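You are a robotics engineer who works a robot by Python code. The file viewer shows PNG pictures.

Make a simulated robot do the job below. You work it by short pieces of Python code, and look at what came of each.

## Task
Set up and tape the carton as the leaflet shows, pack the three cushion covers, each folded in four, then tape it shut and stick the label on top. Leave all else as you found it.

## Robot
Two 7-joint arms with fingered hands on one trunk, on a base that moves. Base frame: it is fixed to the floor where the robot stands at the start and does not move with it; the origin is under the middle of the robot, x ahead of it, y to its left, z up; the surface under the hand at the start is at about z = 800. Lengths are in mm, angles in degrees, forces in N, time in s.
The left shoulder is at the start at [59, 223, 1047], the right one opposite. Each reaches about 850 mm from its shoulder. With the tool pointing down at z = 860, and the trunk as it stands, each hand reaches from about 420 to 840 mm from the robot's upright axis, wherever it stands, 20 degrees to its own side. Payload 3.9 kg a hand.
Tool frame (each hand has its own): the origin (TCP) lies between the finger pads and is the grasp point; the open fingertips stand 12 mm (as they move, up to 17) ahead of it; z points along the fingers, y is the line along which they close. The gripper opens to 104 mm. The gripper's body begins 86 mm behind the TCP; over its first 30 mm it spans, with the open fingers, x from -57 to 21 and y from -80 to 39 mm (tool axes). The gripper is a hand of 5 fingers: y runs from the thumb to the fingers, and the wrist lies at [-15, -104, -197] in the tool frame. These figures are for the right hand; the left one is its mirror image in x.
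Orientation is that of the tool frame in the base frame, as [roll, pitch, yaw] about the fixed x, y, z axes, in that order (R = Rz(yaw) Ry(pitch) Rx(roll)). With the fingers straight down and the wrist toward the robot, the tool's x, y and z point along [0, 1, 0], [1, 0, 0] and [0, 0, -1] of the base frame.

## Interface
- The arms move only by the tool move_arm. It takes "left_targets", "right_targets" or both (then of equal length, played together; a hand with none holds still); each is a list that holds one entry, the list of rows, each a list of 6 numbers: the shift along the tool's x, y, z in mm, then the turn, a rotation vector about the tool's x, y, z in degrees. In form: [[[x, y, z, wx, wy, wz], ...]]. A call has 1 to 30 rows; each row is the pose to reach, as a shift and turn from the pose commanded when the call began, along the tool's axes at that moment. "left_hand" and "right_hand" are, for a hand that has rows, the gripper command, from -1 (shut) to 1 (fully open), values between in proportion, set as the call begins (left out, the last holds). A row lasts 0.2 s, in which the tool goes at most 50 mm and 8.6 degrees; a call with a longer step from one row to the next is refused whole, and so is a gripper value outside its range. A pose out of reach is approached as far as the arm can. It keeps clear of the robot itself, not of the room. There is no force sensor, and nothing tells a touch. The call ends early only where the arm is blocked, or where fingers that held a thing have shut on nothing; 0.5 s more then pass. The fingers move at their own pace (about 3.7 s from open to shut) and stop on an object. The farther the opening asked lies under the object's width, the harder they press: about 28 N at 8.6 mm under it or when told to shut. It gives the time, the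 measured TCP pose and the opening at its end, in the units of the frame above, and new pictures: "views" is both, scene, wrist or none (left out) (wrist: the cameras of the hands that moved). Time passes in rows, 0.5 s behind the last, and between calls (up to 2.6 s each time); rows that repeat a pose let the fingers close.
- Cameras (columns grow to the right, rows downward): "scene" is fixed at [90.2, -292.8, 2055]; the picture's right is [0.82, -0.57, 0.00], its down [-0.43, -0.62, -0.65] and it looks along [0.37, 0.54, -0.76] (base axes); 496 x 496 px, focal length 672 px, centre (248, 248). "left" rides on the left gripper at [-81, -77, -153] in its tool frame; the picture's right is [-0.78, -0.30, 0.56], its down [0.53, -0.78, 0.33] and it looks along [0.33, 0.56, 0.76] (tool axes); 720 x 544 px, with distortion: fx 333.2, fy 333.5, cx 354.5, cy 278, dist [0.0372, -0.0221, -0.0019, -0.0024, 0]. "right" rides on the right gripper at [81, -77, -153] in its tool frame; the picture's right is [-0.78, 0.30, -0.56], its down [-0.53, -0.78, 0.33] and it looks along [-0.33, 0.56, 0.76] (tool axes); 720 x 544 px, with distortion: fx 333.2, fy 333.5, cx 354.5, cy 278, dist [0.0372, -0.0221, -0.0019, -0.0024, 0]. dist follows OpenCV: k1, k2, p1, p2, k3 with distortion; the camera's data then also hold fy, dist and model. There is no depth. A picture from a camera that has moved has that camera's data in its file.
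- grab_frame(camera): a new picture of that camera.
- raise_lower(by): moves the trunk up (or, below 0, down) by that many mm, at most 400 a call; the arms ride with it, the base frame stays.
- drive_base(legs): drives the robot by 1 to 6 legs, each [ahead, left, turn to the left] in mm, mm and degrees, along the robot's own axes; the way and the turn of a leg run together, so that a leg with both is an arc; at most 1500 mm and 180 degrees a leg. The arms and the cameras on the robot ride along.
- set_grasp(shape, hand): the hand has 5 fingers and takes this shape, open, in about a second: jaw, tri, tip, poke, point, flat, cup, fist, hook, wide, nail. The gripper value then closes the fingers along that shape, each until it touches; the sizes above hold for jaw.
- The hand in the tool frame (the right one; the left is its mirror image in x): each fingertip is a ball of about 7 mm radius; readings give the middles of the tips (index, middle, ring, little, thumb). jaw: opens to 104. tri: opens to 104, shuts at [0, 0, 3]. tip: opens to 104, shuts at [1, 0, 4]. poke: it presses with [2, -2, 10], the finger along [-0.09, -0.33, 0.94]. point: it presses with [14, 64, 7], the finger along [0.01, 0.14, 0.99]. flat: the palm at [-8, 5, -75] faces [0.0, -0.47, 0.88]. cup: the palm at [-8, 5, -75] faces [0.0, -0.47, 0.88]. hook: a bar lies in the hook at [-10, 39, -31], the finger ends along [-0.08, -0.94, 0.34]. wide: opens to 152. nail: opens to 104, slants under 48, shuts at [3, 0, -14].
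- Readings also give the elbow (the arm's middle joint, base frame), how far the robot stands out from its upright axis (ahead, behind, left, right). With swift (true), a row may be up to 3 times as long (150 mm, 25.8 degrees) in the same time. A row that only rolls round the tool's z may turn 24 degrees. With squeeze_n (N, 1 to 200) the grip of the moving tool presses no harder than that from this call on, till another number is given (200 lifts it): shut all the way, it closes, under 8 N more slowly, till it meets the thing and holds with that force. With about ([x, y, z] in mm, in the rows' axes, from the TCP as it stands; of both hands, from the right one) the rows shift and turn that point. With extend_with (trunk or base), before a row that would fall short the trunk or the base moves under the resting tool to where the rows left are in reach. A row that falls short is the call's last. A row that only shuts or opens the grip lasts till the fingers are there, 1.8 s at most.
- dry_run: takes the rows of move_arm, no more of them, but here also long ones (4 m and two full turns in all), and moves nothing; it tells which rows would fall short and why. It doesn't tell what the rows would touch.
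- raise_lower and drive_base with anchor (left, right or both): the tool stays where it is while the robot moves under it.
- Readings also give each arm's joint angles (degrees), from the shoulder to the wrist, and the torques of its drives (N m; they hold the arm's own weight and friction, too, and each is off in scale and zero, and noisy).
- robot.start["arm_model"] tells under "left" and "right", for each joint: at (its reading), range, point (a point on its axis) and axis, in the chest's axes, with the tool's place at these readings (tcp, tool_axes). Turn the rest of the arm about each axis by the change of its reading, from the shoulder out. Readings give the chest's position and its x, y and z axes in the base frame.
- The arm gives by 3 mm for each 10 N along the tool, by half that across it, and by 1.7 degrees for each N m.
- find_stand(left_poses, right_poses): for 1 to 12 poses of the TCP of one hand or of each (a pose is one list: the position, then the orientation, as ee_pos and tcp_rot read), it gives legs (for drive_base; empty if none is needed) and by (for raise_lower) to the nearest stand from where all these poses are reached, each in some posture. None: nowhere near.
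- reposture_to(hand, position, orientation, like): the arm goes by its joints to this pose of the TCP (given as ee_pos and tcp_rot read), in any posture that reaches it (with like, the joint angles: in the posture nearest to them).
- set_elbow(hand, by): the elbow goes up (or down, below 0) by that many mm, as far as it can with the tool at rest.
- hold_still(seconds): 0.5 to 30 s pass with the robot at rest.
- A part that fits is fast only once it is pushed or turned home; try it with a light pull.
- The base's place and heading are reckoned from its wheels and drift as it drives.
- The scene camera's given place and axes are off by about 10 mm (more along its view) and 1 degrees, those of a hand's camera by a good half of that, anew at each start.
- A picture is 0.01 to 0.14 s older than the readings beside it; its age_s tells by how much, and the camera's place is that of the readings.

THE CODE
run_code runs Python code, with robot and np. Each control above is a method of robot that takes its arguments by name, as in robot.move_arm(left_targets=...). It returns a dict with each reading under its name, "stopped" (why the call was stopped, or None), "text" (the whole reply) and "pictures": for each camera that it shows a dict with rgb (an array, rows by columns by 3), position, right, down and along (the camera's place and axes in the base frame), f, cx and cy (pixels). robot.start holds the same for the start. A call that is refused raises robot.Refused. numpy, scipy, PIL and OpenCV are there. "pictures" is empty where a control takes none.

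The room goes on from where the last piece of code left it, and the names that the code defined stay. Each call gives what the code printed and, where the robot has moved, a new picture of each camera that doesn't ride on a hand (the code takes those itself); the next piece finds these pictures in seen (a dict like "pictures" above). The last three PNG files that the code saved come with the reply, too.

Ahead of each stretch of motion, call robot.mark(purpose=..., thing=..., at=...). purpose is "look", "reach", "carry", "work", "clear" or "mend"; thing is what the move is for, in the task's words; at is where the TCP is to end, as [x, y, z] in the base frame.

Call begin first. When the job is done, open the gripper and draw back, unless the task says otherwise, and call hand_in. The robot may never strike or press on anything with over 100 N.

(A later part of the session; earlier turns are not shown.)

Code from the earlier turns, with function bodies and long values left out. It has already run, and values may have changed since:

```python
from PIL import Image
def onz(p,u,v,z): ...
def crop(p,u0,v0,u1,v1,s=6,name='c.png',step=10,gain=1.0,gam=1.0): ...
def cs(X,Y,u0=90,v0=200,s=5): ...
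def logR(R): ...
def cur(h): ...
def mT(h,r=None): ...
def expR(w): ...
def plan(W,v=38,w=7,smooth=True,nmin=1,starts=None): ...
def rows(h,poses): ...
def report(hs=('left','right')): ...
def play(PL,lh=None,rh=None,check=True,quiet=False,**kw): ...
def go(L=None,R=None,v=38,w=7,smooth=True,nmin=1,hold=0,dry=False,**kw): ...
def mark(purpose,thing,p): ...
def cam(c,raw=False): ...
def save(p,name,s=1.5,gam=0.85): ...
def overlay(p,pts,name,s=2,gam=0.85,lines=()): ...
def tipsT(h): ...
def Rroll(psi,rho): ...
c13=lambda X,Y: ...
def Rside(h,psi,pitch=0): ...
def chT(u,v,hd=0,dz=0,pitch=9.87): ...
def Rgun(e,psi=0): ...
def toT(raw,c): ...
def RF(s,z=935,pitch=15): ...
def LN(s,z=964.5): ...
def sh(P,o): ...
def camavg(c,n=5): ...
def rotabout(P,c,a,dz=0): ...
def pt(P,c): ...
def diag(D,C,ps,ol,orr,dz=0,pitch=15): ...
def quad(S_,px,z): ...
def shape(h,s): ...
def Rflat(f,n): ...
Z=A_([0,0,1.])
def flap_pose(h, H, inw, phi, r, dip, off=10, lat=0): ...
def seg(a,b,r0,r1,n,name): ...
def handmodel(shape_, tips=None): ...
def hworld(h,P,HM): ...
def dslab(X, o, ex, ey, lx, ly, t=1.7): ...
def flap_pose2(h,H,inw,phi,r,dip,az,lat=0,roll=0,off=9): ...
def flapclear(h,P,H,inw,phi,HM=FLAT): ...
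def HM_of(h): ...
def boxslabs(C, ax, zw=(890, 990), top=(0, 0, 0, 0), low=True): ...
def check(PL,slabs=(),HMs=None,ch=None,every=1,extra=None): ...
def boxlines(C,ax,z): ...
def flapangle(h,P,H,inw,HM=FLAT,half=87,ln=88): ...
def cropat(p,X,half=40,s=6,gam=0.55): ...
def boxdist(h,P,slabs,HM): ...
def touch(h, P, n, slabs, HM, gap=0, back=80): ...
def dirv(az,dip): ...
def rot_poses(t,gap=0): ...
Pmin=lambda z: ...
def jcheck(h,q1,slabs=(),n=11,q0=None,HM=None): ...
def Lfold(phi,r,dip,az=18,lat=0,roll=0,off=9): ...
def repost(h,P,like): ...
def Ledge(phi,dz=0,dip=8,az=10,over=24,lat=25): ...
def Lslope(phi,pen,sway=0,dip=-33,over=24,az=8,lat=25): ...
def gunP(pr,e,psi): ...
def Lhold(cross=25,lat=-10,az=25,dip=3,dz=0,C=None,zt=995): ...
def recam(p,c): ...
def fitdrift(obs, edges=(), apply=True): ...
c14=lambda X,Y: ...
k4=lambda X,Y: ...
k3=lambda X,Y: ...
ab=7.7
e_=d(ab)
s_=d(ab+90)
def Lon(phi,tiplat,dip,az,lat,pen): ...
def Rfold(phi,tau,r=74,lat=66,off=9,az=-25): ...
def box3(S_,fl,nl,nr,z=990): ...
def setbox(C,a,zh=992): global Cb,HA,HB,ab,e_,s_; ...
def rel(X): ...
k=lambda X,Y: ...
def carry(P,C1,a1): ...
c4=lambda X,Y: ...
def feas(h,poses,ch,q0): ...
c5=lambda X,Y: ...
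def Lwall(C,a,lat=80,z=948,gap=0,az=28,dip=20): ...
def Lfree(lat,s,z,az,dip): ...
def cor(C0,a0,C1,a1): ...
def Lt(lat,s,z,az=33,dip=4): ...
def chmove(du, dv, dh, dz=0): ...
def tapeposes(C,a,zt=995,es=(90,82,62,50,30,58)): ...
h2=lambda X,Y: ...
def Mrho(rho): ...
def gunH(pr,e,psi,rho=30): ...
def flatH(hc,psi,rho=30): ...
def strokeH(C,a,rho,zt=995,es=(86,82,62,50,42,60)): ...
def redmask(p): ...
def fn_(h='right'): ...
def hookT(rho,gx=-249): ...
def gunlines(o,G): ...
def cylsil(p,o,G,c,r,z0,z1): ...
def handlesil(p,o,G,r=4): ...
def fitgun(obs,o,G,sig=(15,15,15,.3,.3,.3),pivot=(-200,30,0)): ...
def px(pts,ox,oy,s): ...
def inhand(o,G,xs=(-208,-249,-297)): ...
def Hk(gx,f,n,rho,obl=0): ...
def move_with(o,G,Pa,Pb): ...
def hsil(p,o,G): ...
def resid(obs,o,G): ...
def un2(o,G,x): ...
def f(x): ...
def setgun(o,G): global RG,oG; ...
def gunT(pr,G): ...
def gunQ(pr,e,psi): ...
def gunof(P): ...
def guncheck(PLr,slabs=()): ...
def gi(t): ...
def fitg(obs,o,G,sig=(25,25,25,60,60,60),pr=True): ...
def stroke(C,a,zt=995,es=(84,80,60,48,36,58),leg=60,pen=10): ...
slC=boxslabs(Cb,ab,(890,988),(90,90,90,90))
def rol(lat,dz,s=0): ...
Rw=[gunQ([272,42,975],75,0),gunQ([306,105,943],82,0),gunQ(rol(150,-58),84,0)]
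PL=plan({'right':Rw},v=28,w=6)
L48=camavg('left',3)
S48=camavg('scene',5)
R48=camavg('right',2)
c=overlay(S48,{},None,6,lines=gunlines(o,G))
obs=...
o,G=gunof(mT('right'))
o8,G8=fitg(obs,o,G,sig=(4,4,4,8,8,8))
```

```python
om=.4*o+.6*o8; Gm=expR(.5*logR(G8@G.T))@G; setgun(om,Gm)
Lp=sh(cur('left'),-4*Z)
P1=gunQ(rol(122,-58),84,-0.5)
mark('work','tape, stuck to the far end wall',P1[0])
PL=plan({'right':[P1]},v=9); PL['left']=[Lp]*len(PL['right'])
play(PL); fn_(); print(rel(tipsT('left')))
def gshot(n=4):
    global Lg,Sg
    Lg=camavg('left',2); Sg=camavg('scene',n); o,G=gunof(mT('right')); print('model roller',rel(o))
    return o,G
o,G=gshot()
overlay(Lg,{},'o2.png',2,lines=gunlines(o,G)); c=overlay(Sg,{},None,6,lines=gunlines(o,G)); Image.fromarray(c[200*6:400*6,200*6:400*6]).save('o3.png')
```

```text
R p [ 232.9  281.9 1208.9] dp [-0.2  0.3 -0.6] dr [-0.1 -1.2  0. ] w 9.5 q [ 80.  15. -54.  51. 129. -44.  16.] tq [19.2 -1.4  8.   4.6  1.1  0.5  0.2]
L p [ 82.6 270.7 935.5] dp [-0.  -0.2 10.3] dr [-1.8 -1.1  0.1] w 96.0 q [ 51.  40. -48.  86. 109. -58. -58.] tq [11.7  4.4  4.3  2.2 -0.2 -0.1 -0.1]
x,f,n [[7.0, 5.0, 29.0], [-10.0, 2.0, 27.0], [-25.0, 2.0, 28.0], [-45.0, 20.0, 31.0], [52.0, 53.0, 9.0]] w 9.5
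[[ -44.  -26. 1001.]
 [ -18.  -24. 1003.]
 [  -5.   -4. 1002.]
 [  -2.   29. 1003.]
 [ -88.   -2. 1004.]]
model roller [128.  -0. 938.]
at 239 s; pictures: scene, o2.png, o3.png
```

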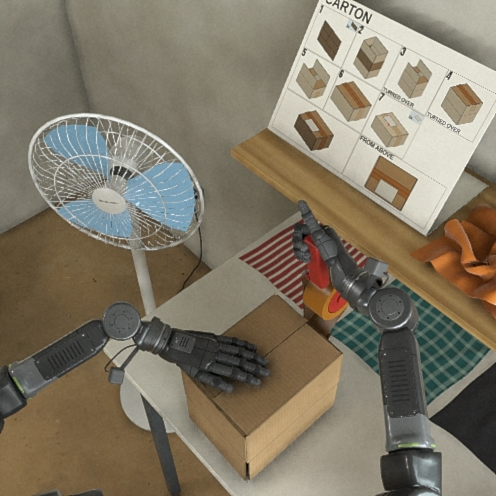

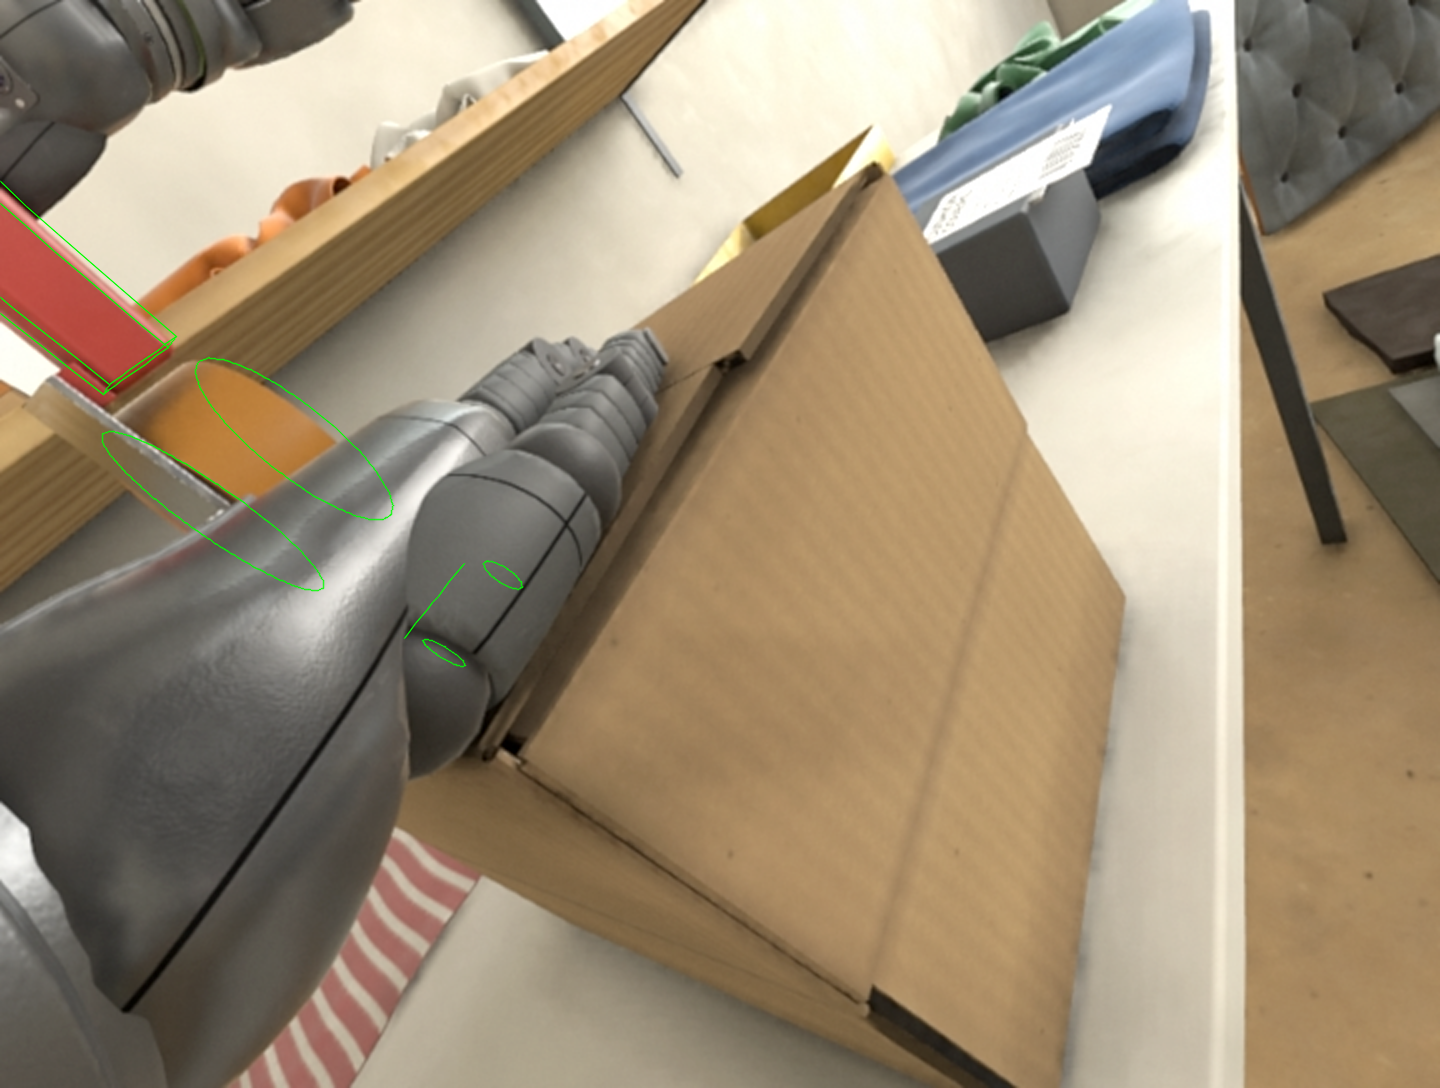

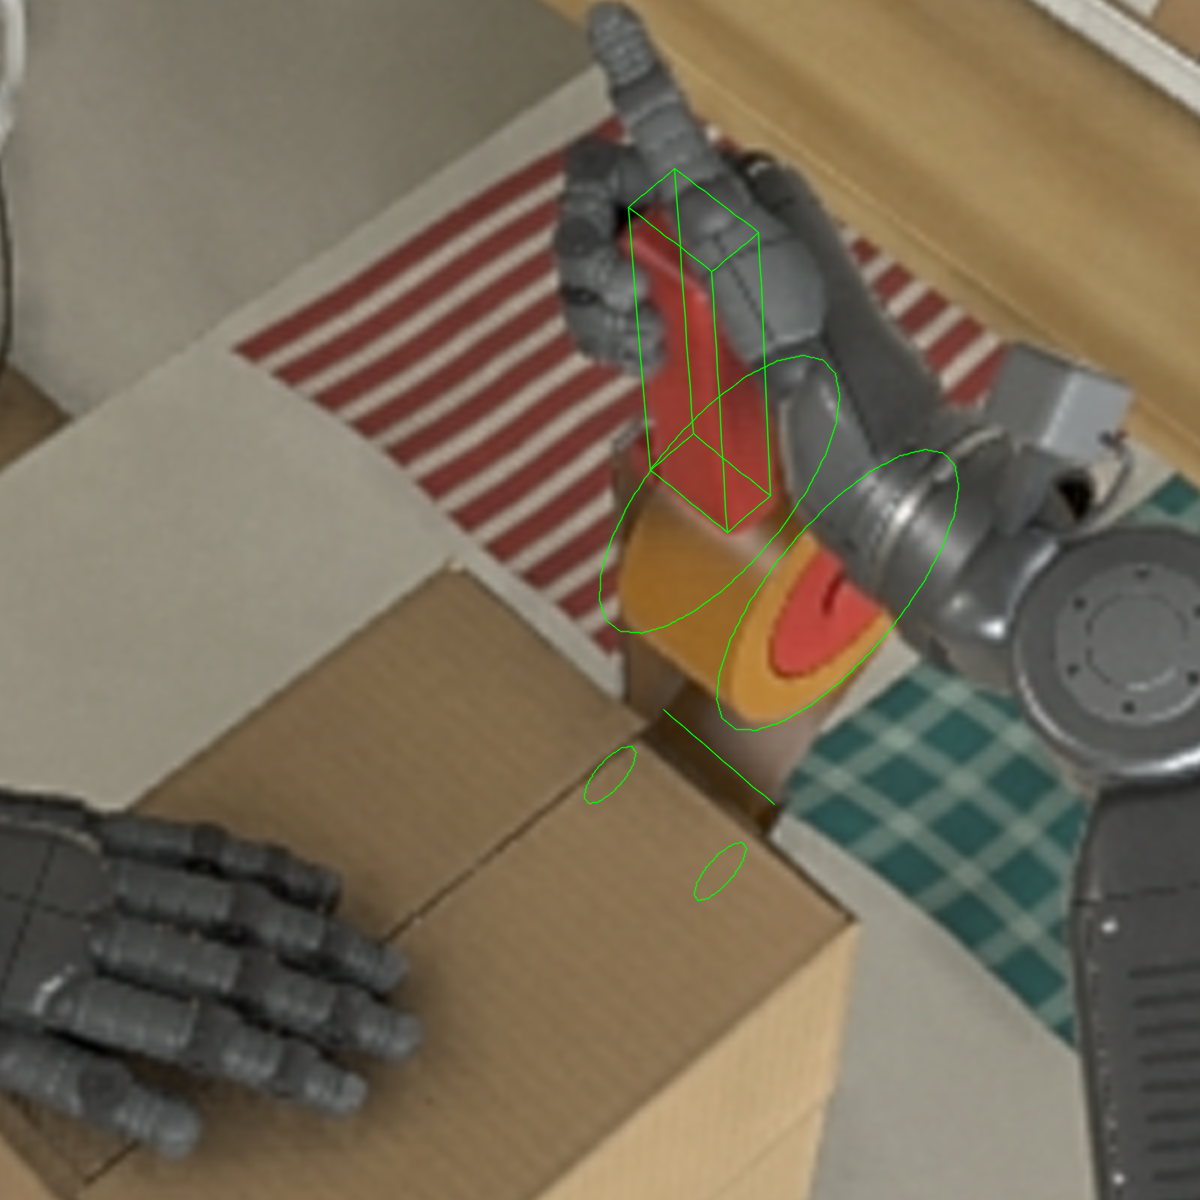

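```python
Lp=sh(cur('left'),-2*Z)
Rw=[gunQ(rol(112,-58),88,-0.5),gunQ(rol(112,-40),87,-0.5),gunQ(rol(113,-14),85,-0.5)]
mark('work','tape, up the far end wall',Rw[-1][0])
PL=plan({'right':Rw[:1]},v=6,nmin=2); PL['right']+=[Rw[0]]+plan({'right':Rw[1:]},v=8,starts={'right':Rw[0]})['right']; PL['left']=[Lp]*len(PL['right'])
play(PL); fn_(); print(rel(tipsT('left')))
o,G=gshot()
overlay(Lg,{},'o2.png',2,lines=gunlines(o,G)); c=overlay(Sg,{},None,6,lines=gunlines(o,G)); Image.fromarray(c[200*6:400*6,200*6:400*6]).save('o3.png')
```

```text
R p [ 229.5  281.4 1253.9] dp [ 0.6 -0.1 -0.3] dr [ 0.  -1.9  0.3] w 9.2 q [ 86.  16. -56.  51. 130. -44.  20.] tq [18.2 -2.1  8.   4.3  1.4  0.6  0.5]
L p [ 83.  270.6 934.1] dp [ 0.4 -0.4 10.9] dr [-1.9 -1.3 -0. ] w 0.0 q [ 51.  39. -48.  86. 109. -58. -58.] tq [11.3  3.6  3.4  1.6 -0.6 -0.1 -0.1]
x,f,n [[7.0, 4.0, 29.0], [-10.0, 1.0, 27.0], [-26.0, 3.0, 28.0], [-44.0, 20.0, 31.0], [52.0, 53.0, 9.0]] w 9.2
[[ -43.  -26. 1001.]
 [ -19.  -23. 1000.]
 [  -5.   -5. 1000.]
 [  -1.   29. 1002.]
 [ -86.   -2. 1003.]]
model roller [123.   0. 982.]
at 242 s; pictures: scene, o2.png, o3.png
```

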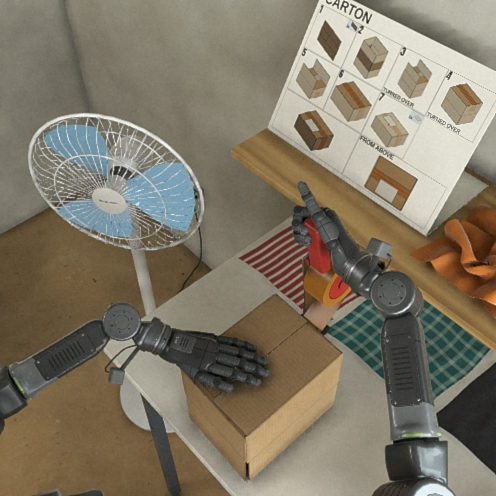

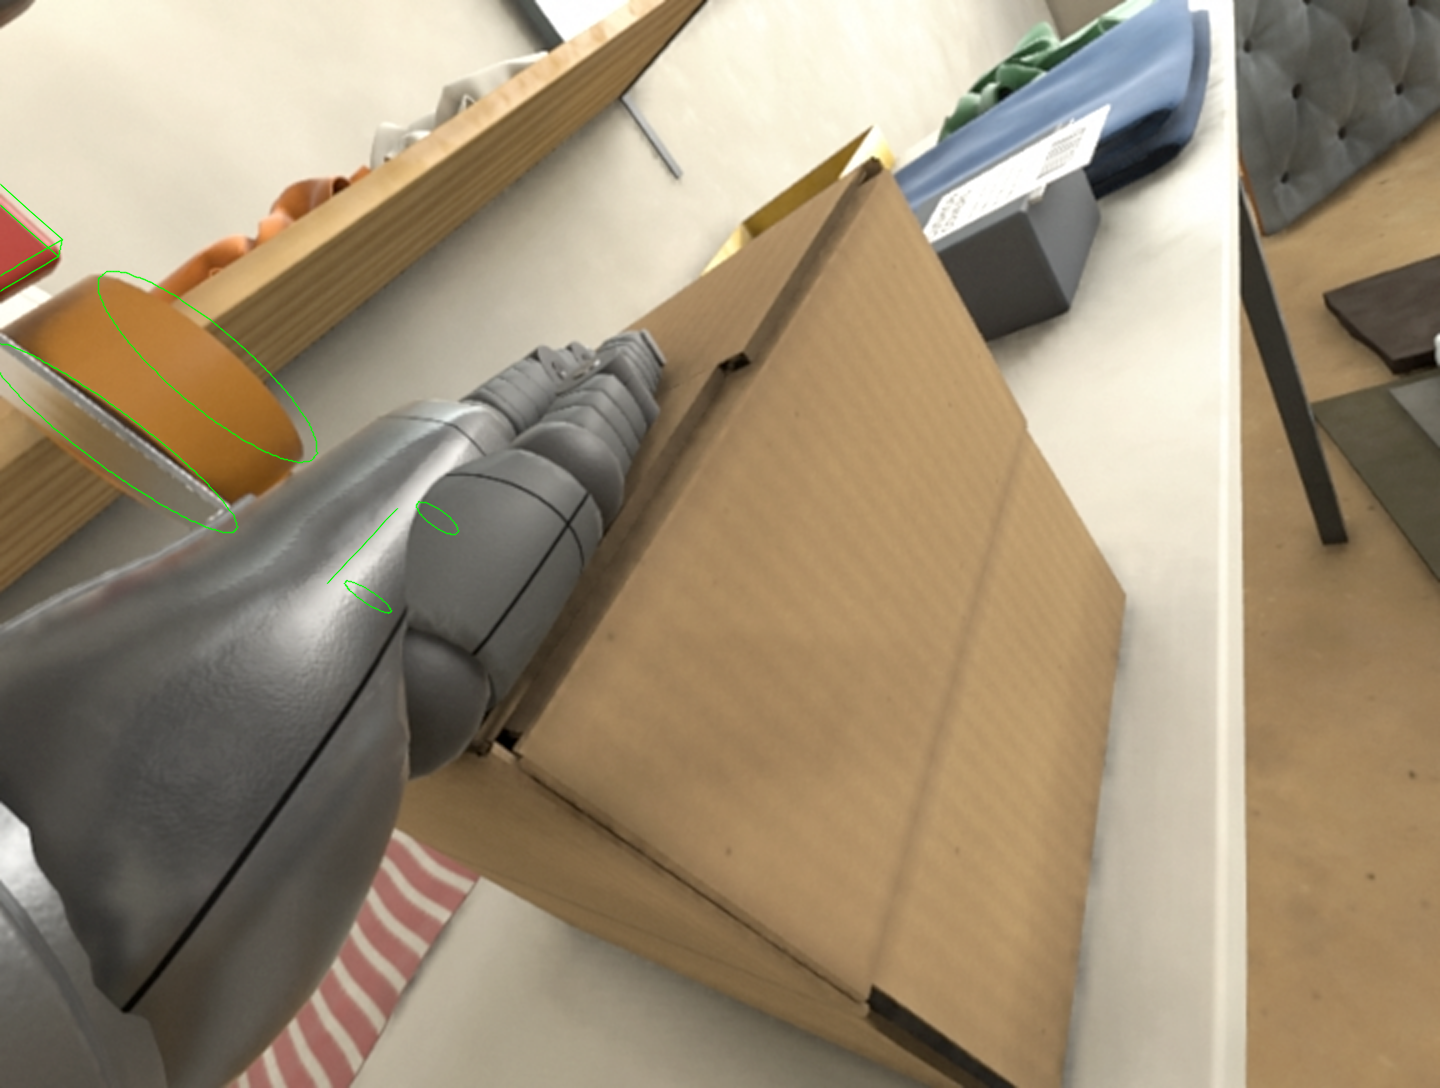

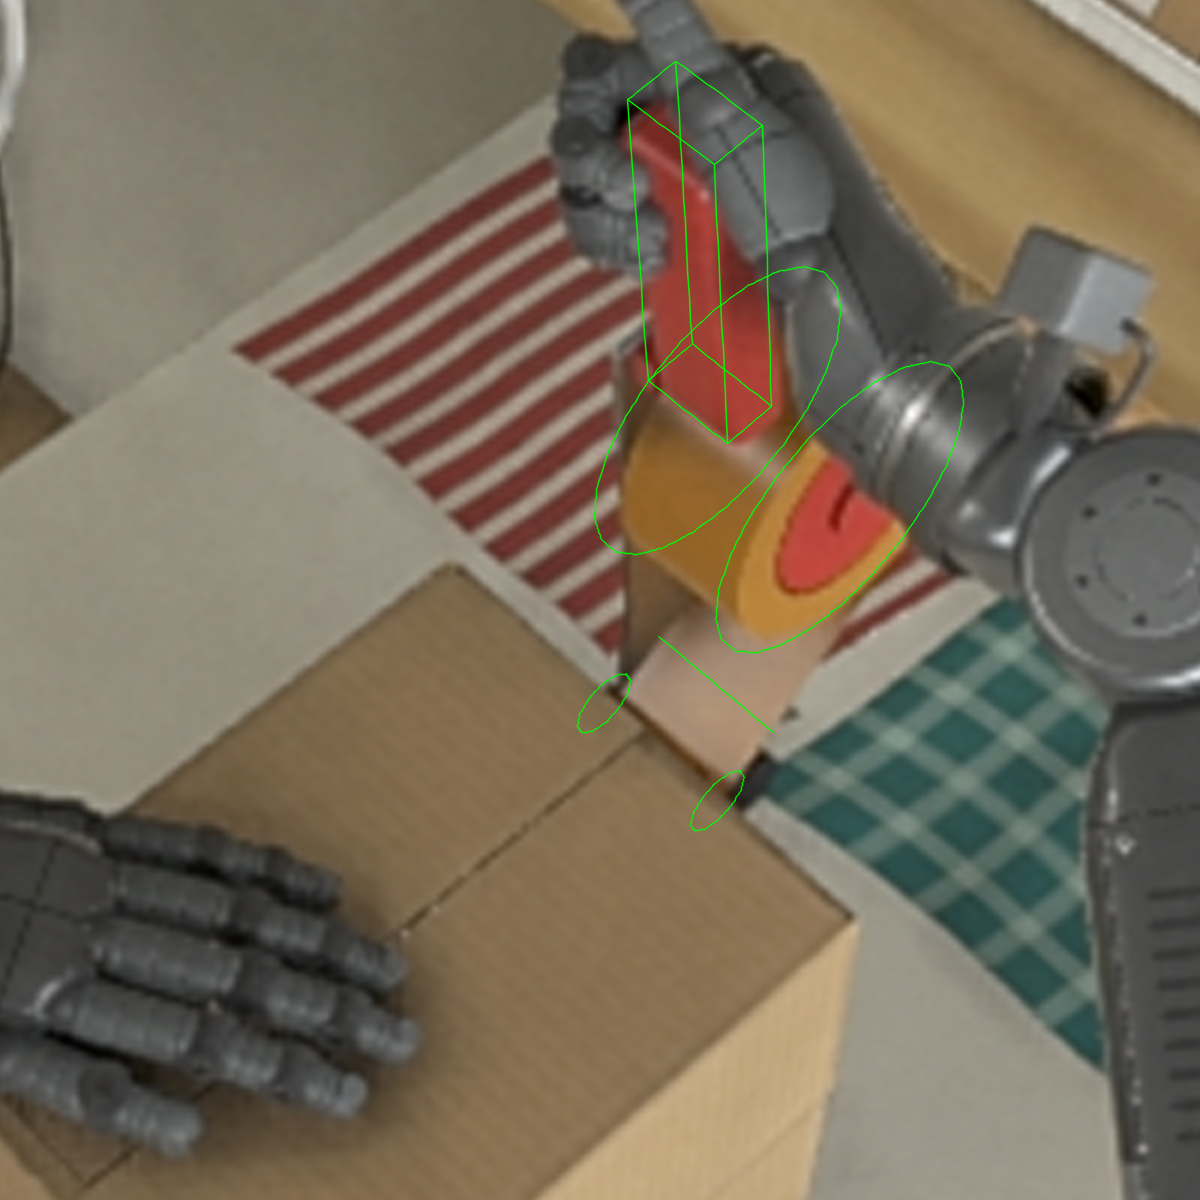

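```python
Rw=[gunQ(rol(114,-4),84,-0.3),gunQ(rol(112,5),82,-0.2),gunQ(rol(105,10),79,0),gunQ(rol(92,10),75,0.3),gunQ(rol(70,7),69,0.6)]
mark('work','tape, over the edge onto the seam',Rw[-1][0])
guncheck(plan({'right':Rw},v=10)['right'])
go(R=Rw,v=10,w=2.5); fn_(); report(['left'])
o,G=gshot()
overlay(Lg,{},'o2.png',2,lines=gunlines(o,G)); c=overlay(Sg,{},None,6,lines=gunlines(o,G)); Image.fromarray(c[200*6:400*6,200*6:400*6]).save('o3.png')
```

```text
gun {'shelf': (22, 0), 'left': (54, 12)}
R p [ 110.5  279.9 1254.3] dp [-0.7  0.5  1.2] dr [-0.3 -1.3  0.1] w 9.1 q [ 87.  27. -68.  85. 115. -24.  35.] tq [13.1  0.1  6.7  0.9  0.3  0.9  0.1]
x,f,n [[7.0, 4.0, 29.0], [-10.0, 1.0, 27.0], [-26.0, 2.0, 27.0], [-45.0, 19.0, 30.0], [52.0, 53.0, 9.0]] w 9.1
L p [ 83.  270.3 933.9] dp [ 0.4 -0.7 10.7] dr [-1.9 -1.1  0.1] w 0.0 q [ 51.  39. -48.  86. 109. -58. -58.] tq [11.4  3.5  3.5  1.9 -0.3 -0.4 -0.1]
model roller [  75.   -1. 1006.]
at 245 s; pictures: scene, o2.png, o3.png
```

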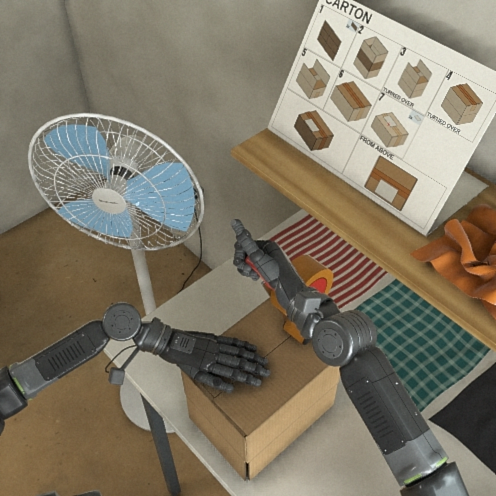

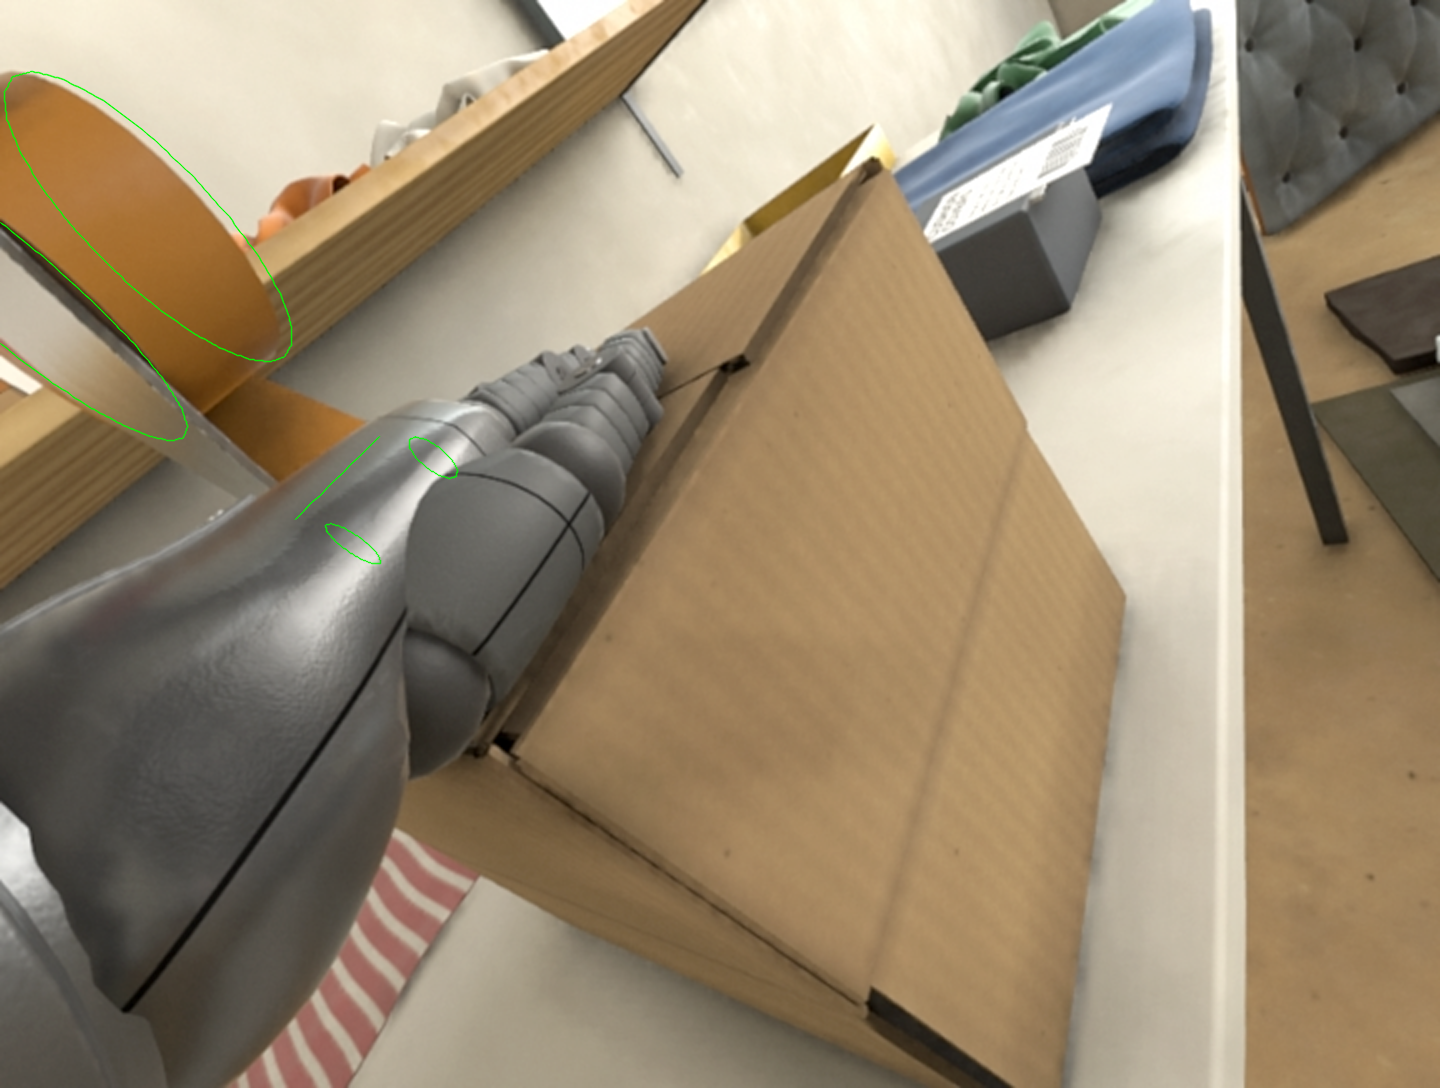

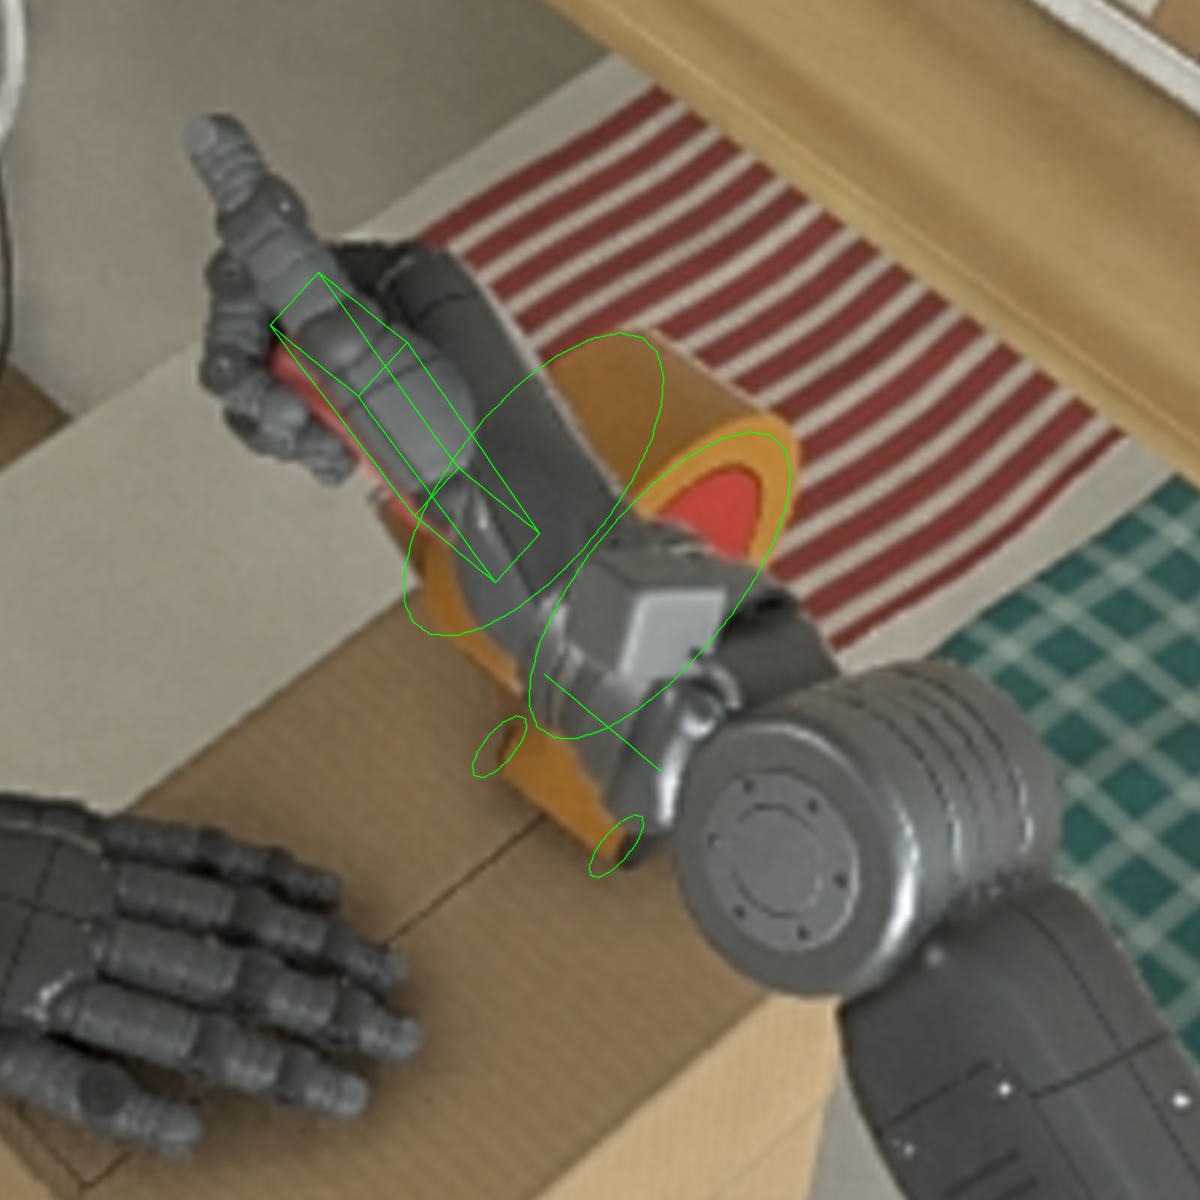

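```python
Rw=[gunQ(rol(50,5,1.5),63,0.6),gunQ(rol(28,3,3),57,0.6)]
mark('work','tape, along the seam',Rw[-1][0])
go(R=Rw,v=12,w=2.5); fn_(); report(['left'])
o,G=gshot(6)
overlay(Lg,{},'o2.png',2,lines=gunlines(o,G)); crop(Sg,220,260,380,400,7,'o3.png',gam=0.8); save(cam('right'),'r.png')
```

```text
R p [  18.1  282.3 1220.1] dp [-1.5  0.8  0.6] dr [-0.4 -1.8  0.1] w 9.1 q [ 120.   28. -116.  106.  115.   15.   49.] tq [11.4 -0.4  6.8 -2.   0.3  1.   0.2]
x,f,n [[7.0, 4.0, 29.0], [-10.0, 1.0, 27.0], [-26.0, 2.0, 27.0], [-45.0, 19.0, 30.0], [52.0, 53.0, 9.0]] w 9.1
L p [ 82.6 270.1 933.8] dp [ 0.  -0.8 10.6] dr [-1.9 -1.3  0.1] w 0.0 q [ 51.  39. -48.  86. 109. -57. -58.] tq [11.9  4.3  3.8  2.2 -0.4 -0.1 -0.1]
model roller [  33.    2. 1004.]
at 247 s; pictures: scene, o2.png, o3.png, r.png
```

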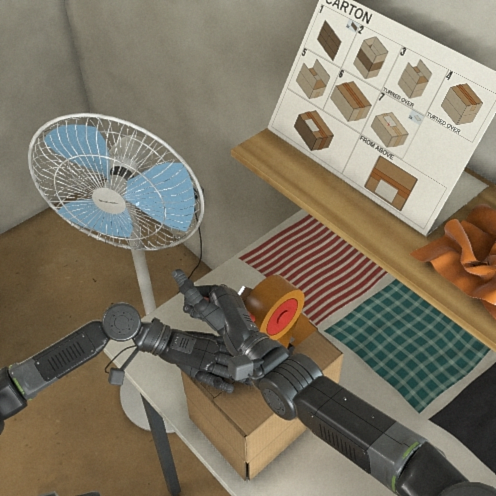

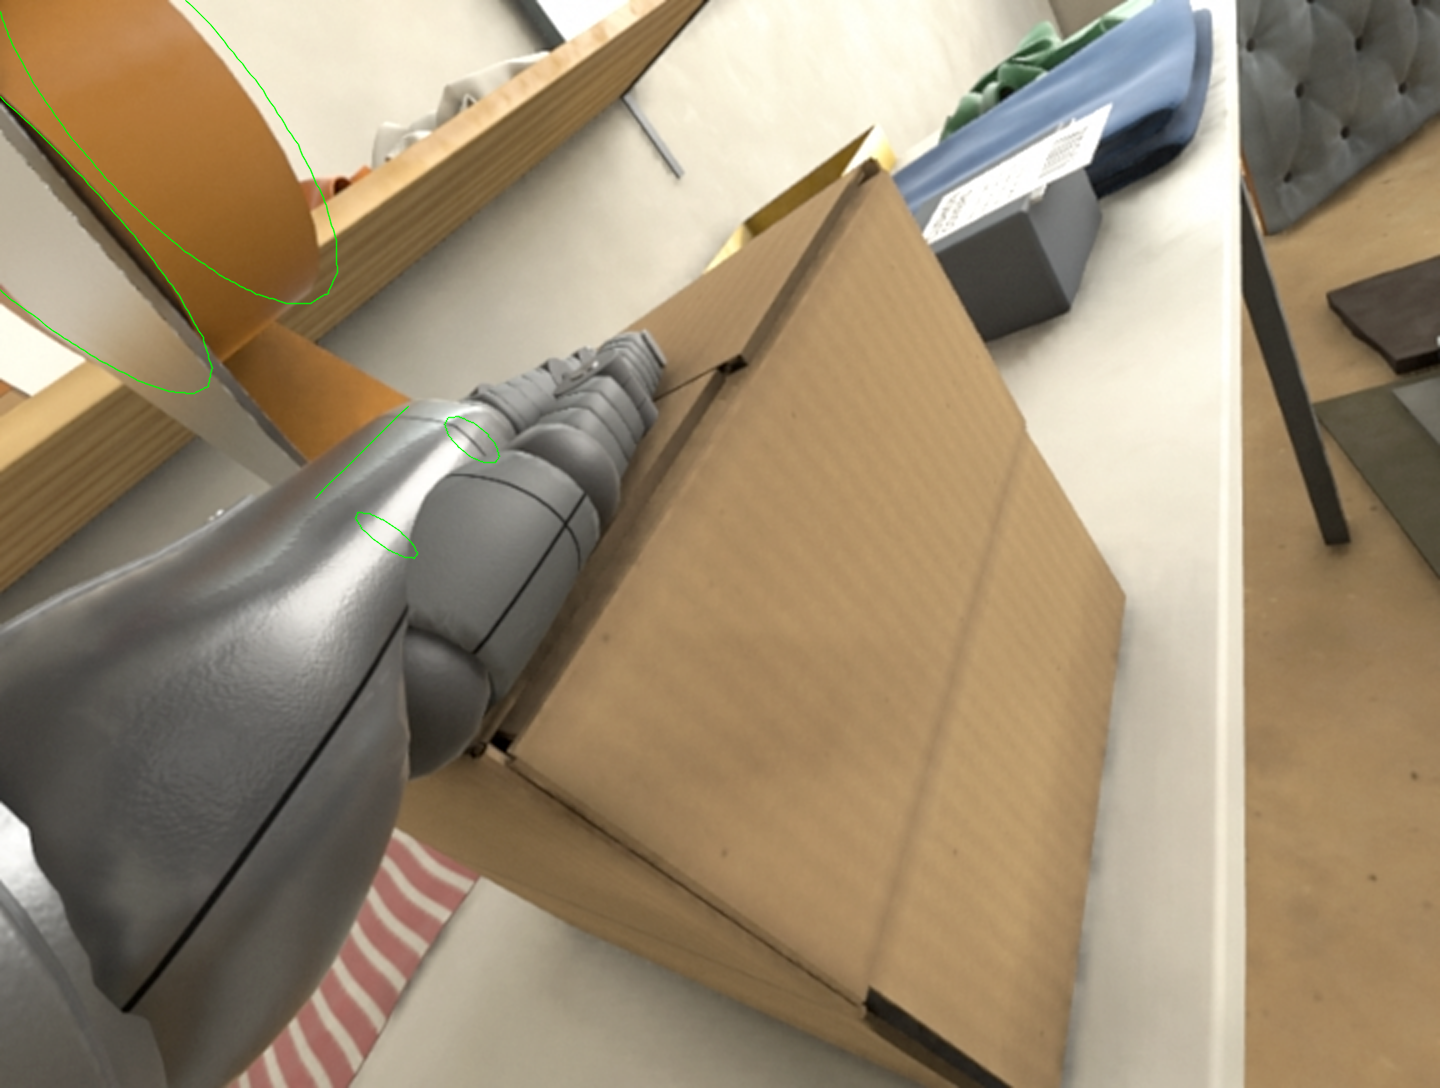

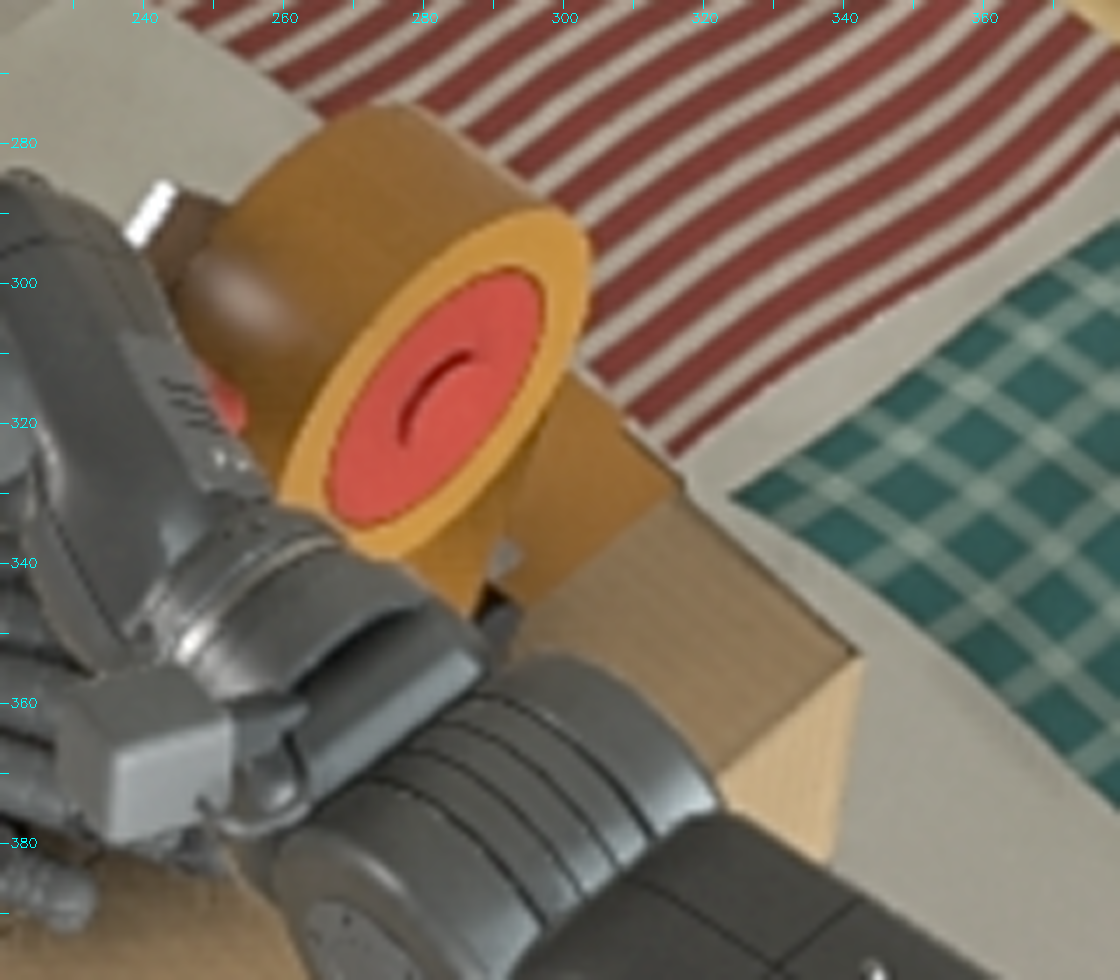

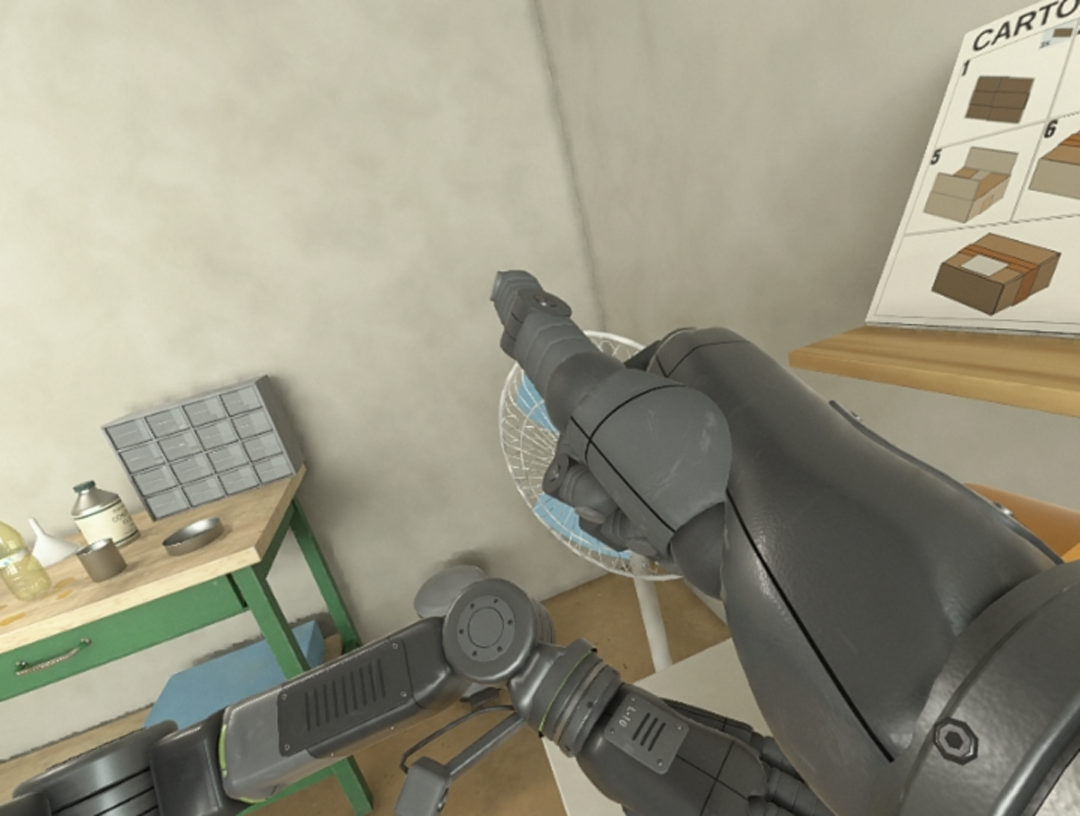

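```python
print('tape right edge',rel(onz(Sg,*cs(680,487,220,260,7),995)),rel(onz(Sg,*cs(530,605,220,260,7),995)))
PLc=cur('left')
Lw=[sh(PLc,17*Z+3*s_),sh(PLc,22*Z+38*s_+6*e_),sh(PLc,16*Z+69*s_+12*e_),sh(PLc,1.5*Z+70*s_+12*e_)]
mark('work','carton, steadied beside the seam',Lw[-1][0])
go(L=Lw,v=16); print(rel(tipsT('left'))); report(['right'])
o,G=gshot(4)
overlay(Lg,{},'o2.png',2,lines=gunlines(o,G)); crop(Sg,150,260,370,460,4,'o3.png',gam=0.8)
```

```text
tape right edge [119. -22. 995.] [ 63. -21. 995.]
L p [ 93.8 340.8 933.7] dp [-0.  -0.3  9. ] dr [-1.7 -1.2  0.1] w 0.0 q [ 54.  38. -44.  72. 114. -67. -68.] tq [12.4  4.1  4.5  2.  -0.1 -0.  -0.1]
[[ -32.   43.  999.]
 [  -7.   47. 1001.]
 [   6.   67. 1001.]
 [  10.   99. 1001.]
 [ -80.   66. 1003.]]
R p [  18.5  281.9 1220.5] dp [-1.   0.4  1. ] dr [-0.4 -1.6  0.1] w 9.1 q [ 120.   28. -115.  106.  115.   15.   49.] tq [11.2  0.3  7.  -2.8  0.2  0.9  0.2]
model roller [  33.    2. 1004.]
at 249 s; pictures: scene, o2.png, o3.png
```

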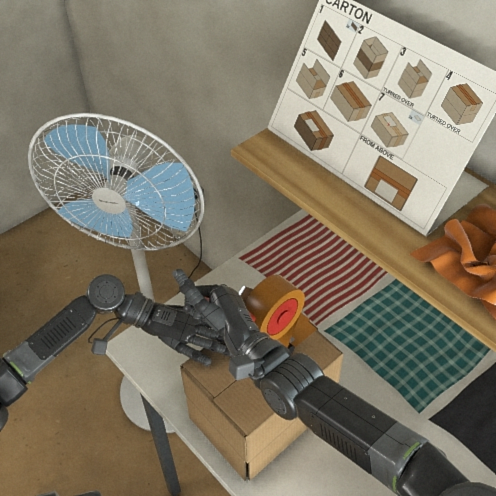

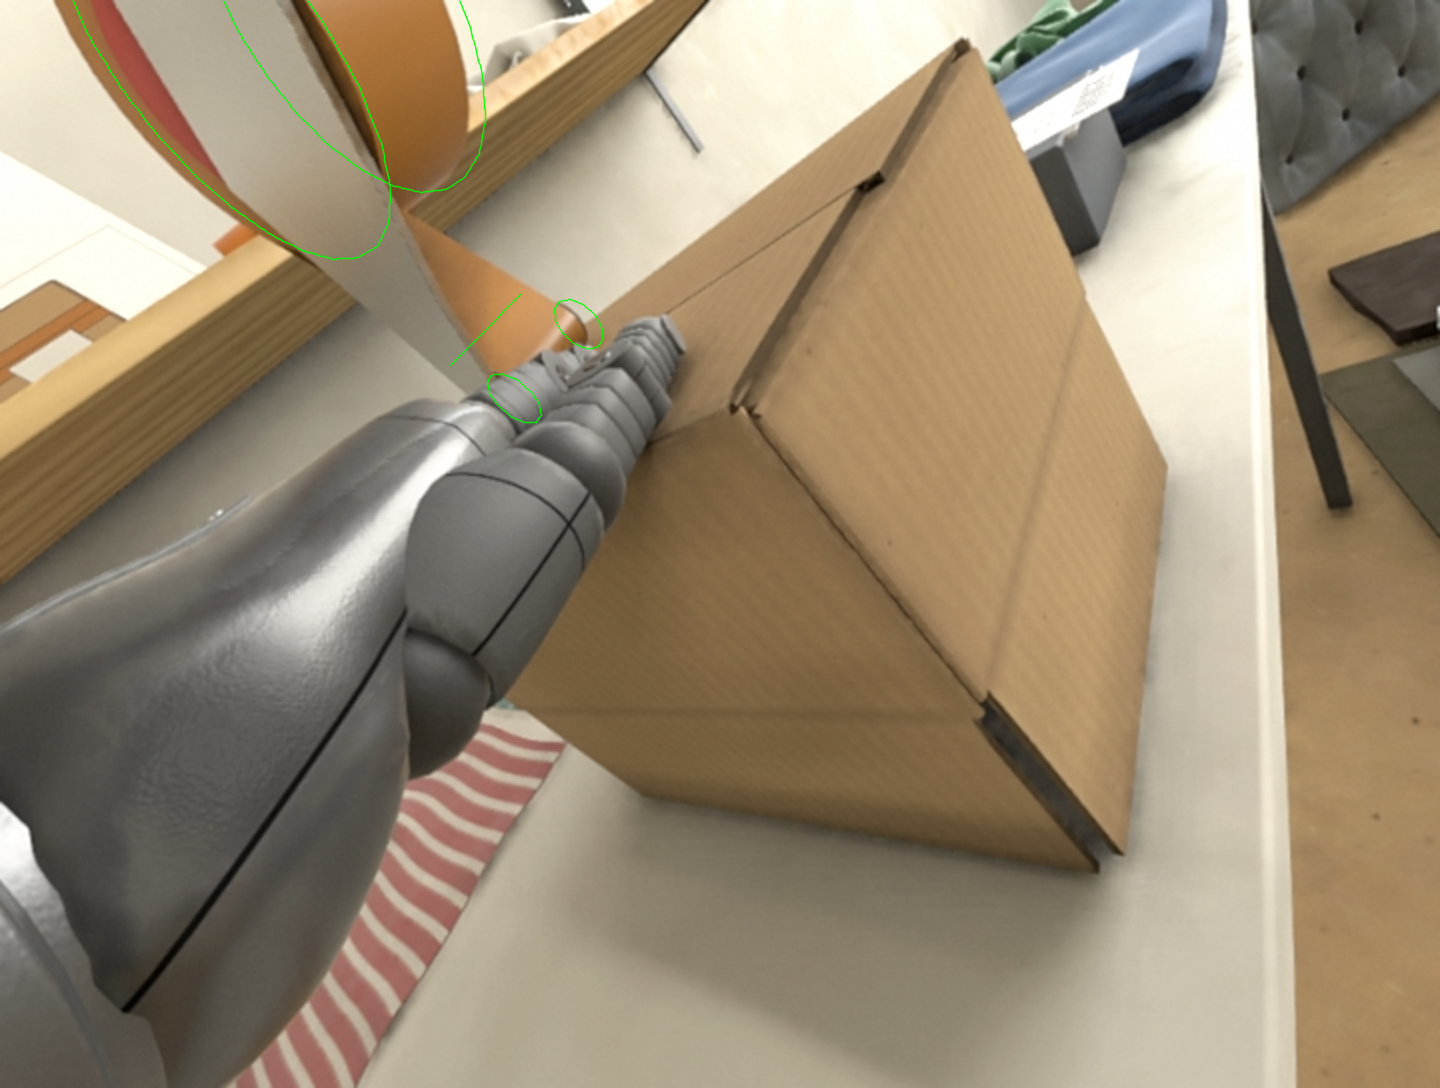

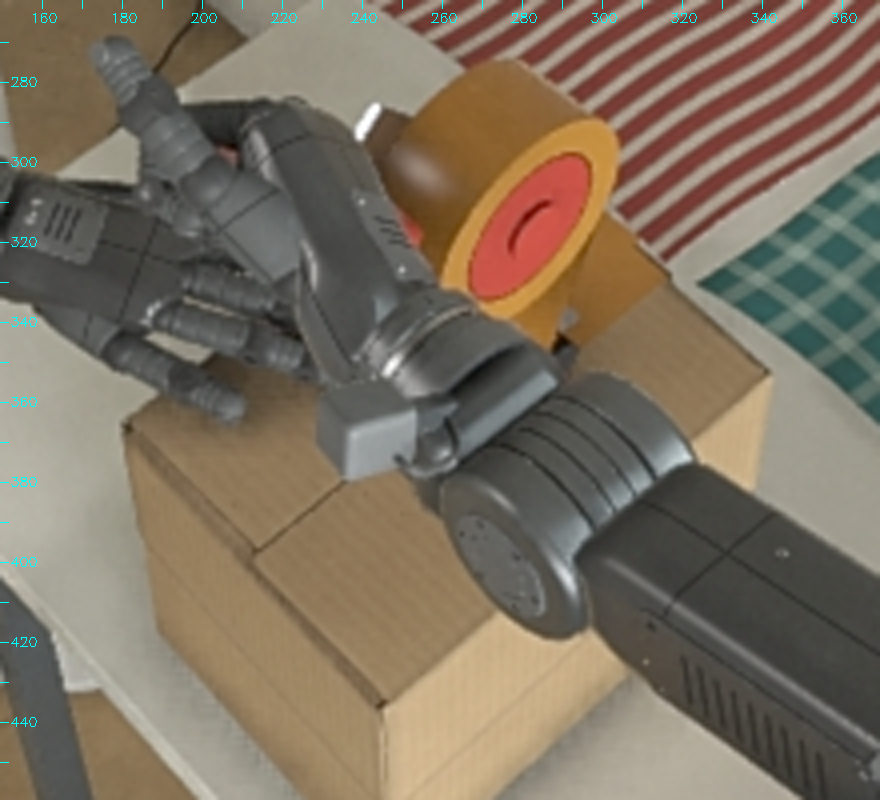

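```python
def tp(lat,dz,e,dl,s=0.5,ax=1):
    G=Rgun(e,ab); return gunT(rol(lat,dz,s)-dl*G[:,1]+ax*G[:,0],G)
Rw=[tp(-30,12,52,14,1.5),tp(-112,12,44,11)]
nxt=[tp(-120,12,42,8),tp(-129.5,7,41,1),tp(-133.5,-3,40,-7),tp(-133.5,-20,38,-15),tp(-133.5,-40,37,-17),tp(-133.5,-62,36,-17),tp(-133.5,-62,60,-12)]
print(robot.dry_run(right_targets=rows('right',Rw+nxt))['text'][:300])
guncheck(plan({'right':Rw+nxt},v=20)['right'])
mark('work','tape, along the seam',Rw[-1][0])
go(R=Rw,v=17,w=2.5); fn_(); report(['left'])
o,G=gshot(4)
overlay(Lg,{},'o2.png',2,lines=gunlines(o,G)); crop(Sg,120,260,370,496,4,'o3.png',gam=0.8)
```

```text
every row is in reach
right fingertips at the last pose, as now bent (base frame): [[198.0, 224.0, 1188.0], [208.0, 221.0, 1174.0], [216.0, 224.0, 1160.0], [228.0, 242.0, 1147.0], [199.0, 262.0, 1246.0]]
gun {'table': (115, 18), 'left': (6, 3)}
R p [-172.9  277.5 1176.7] dp [ 0.1  0.5 -0.3] dr [-0.3 -1.1 -0.1] w 9.1 q [ 140.    4. -124.  133.  160.   55.   14.] tq [ 8.2  2.7  2.7 -2.6  0.1  0.9  0.2]
x,f,n [[7.0, 4.0, 29.0], [-10.0, 1.0, 27.0], [-26.0, 2.0, 27.0], [-45.0, 19.0, 30.0], [52.0, 53.0, 9.0]] w 9.1
L p [ 93.4 341.  933.7] dp [-0.5 -0.1  9. ] dr [-1.9 -1.3  0.1] w 96.0 q [ 54.  38. -44.  72. 114. -67. -68.] tq [13.3  4.   4.1  2.4 -0.1 -0.1 -0.1]
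model roller [-116.   -0. 1002.]
at 253 s; pictures: scene, o2.png, o3.png
```

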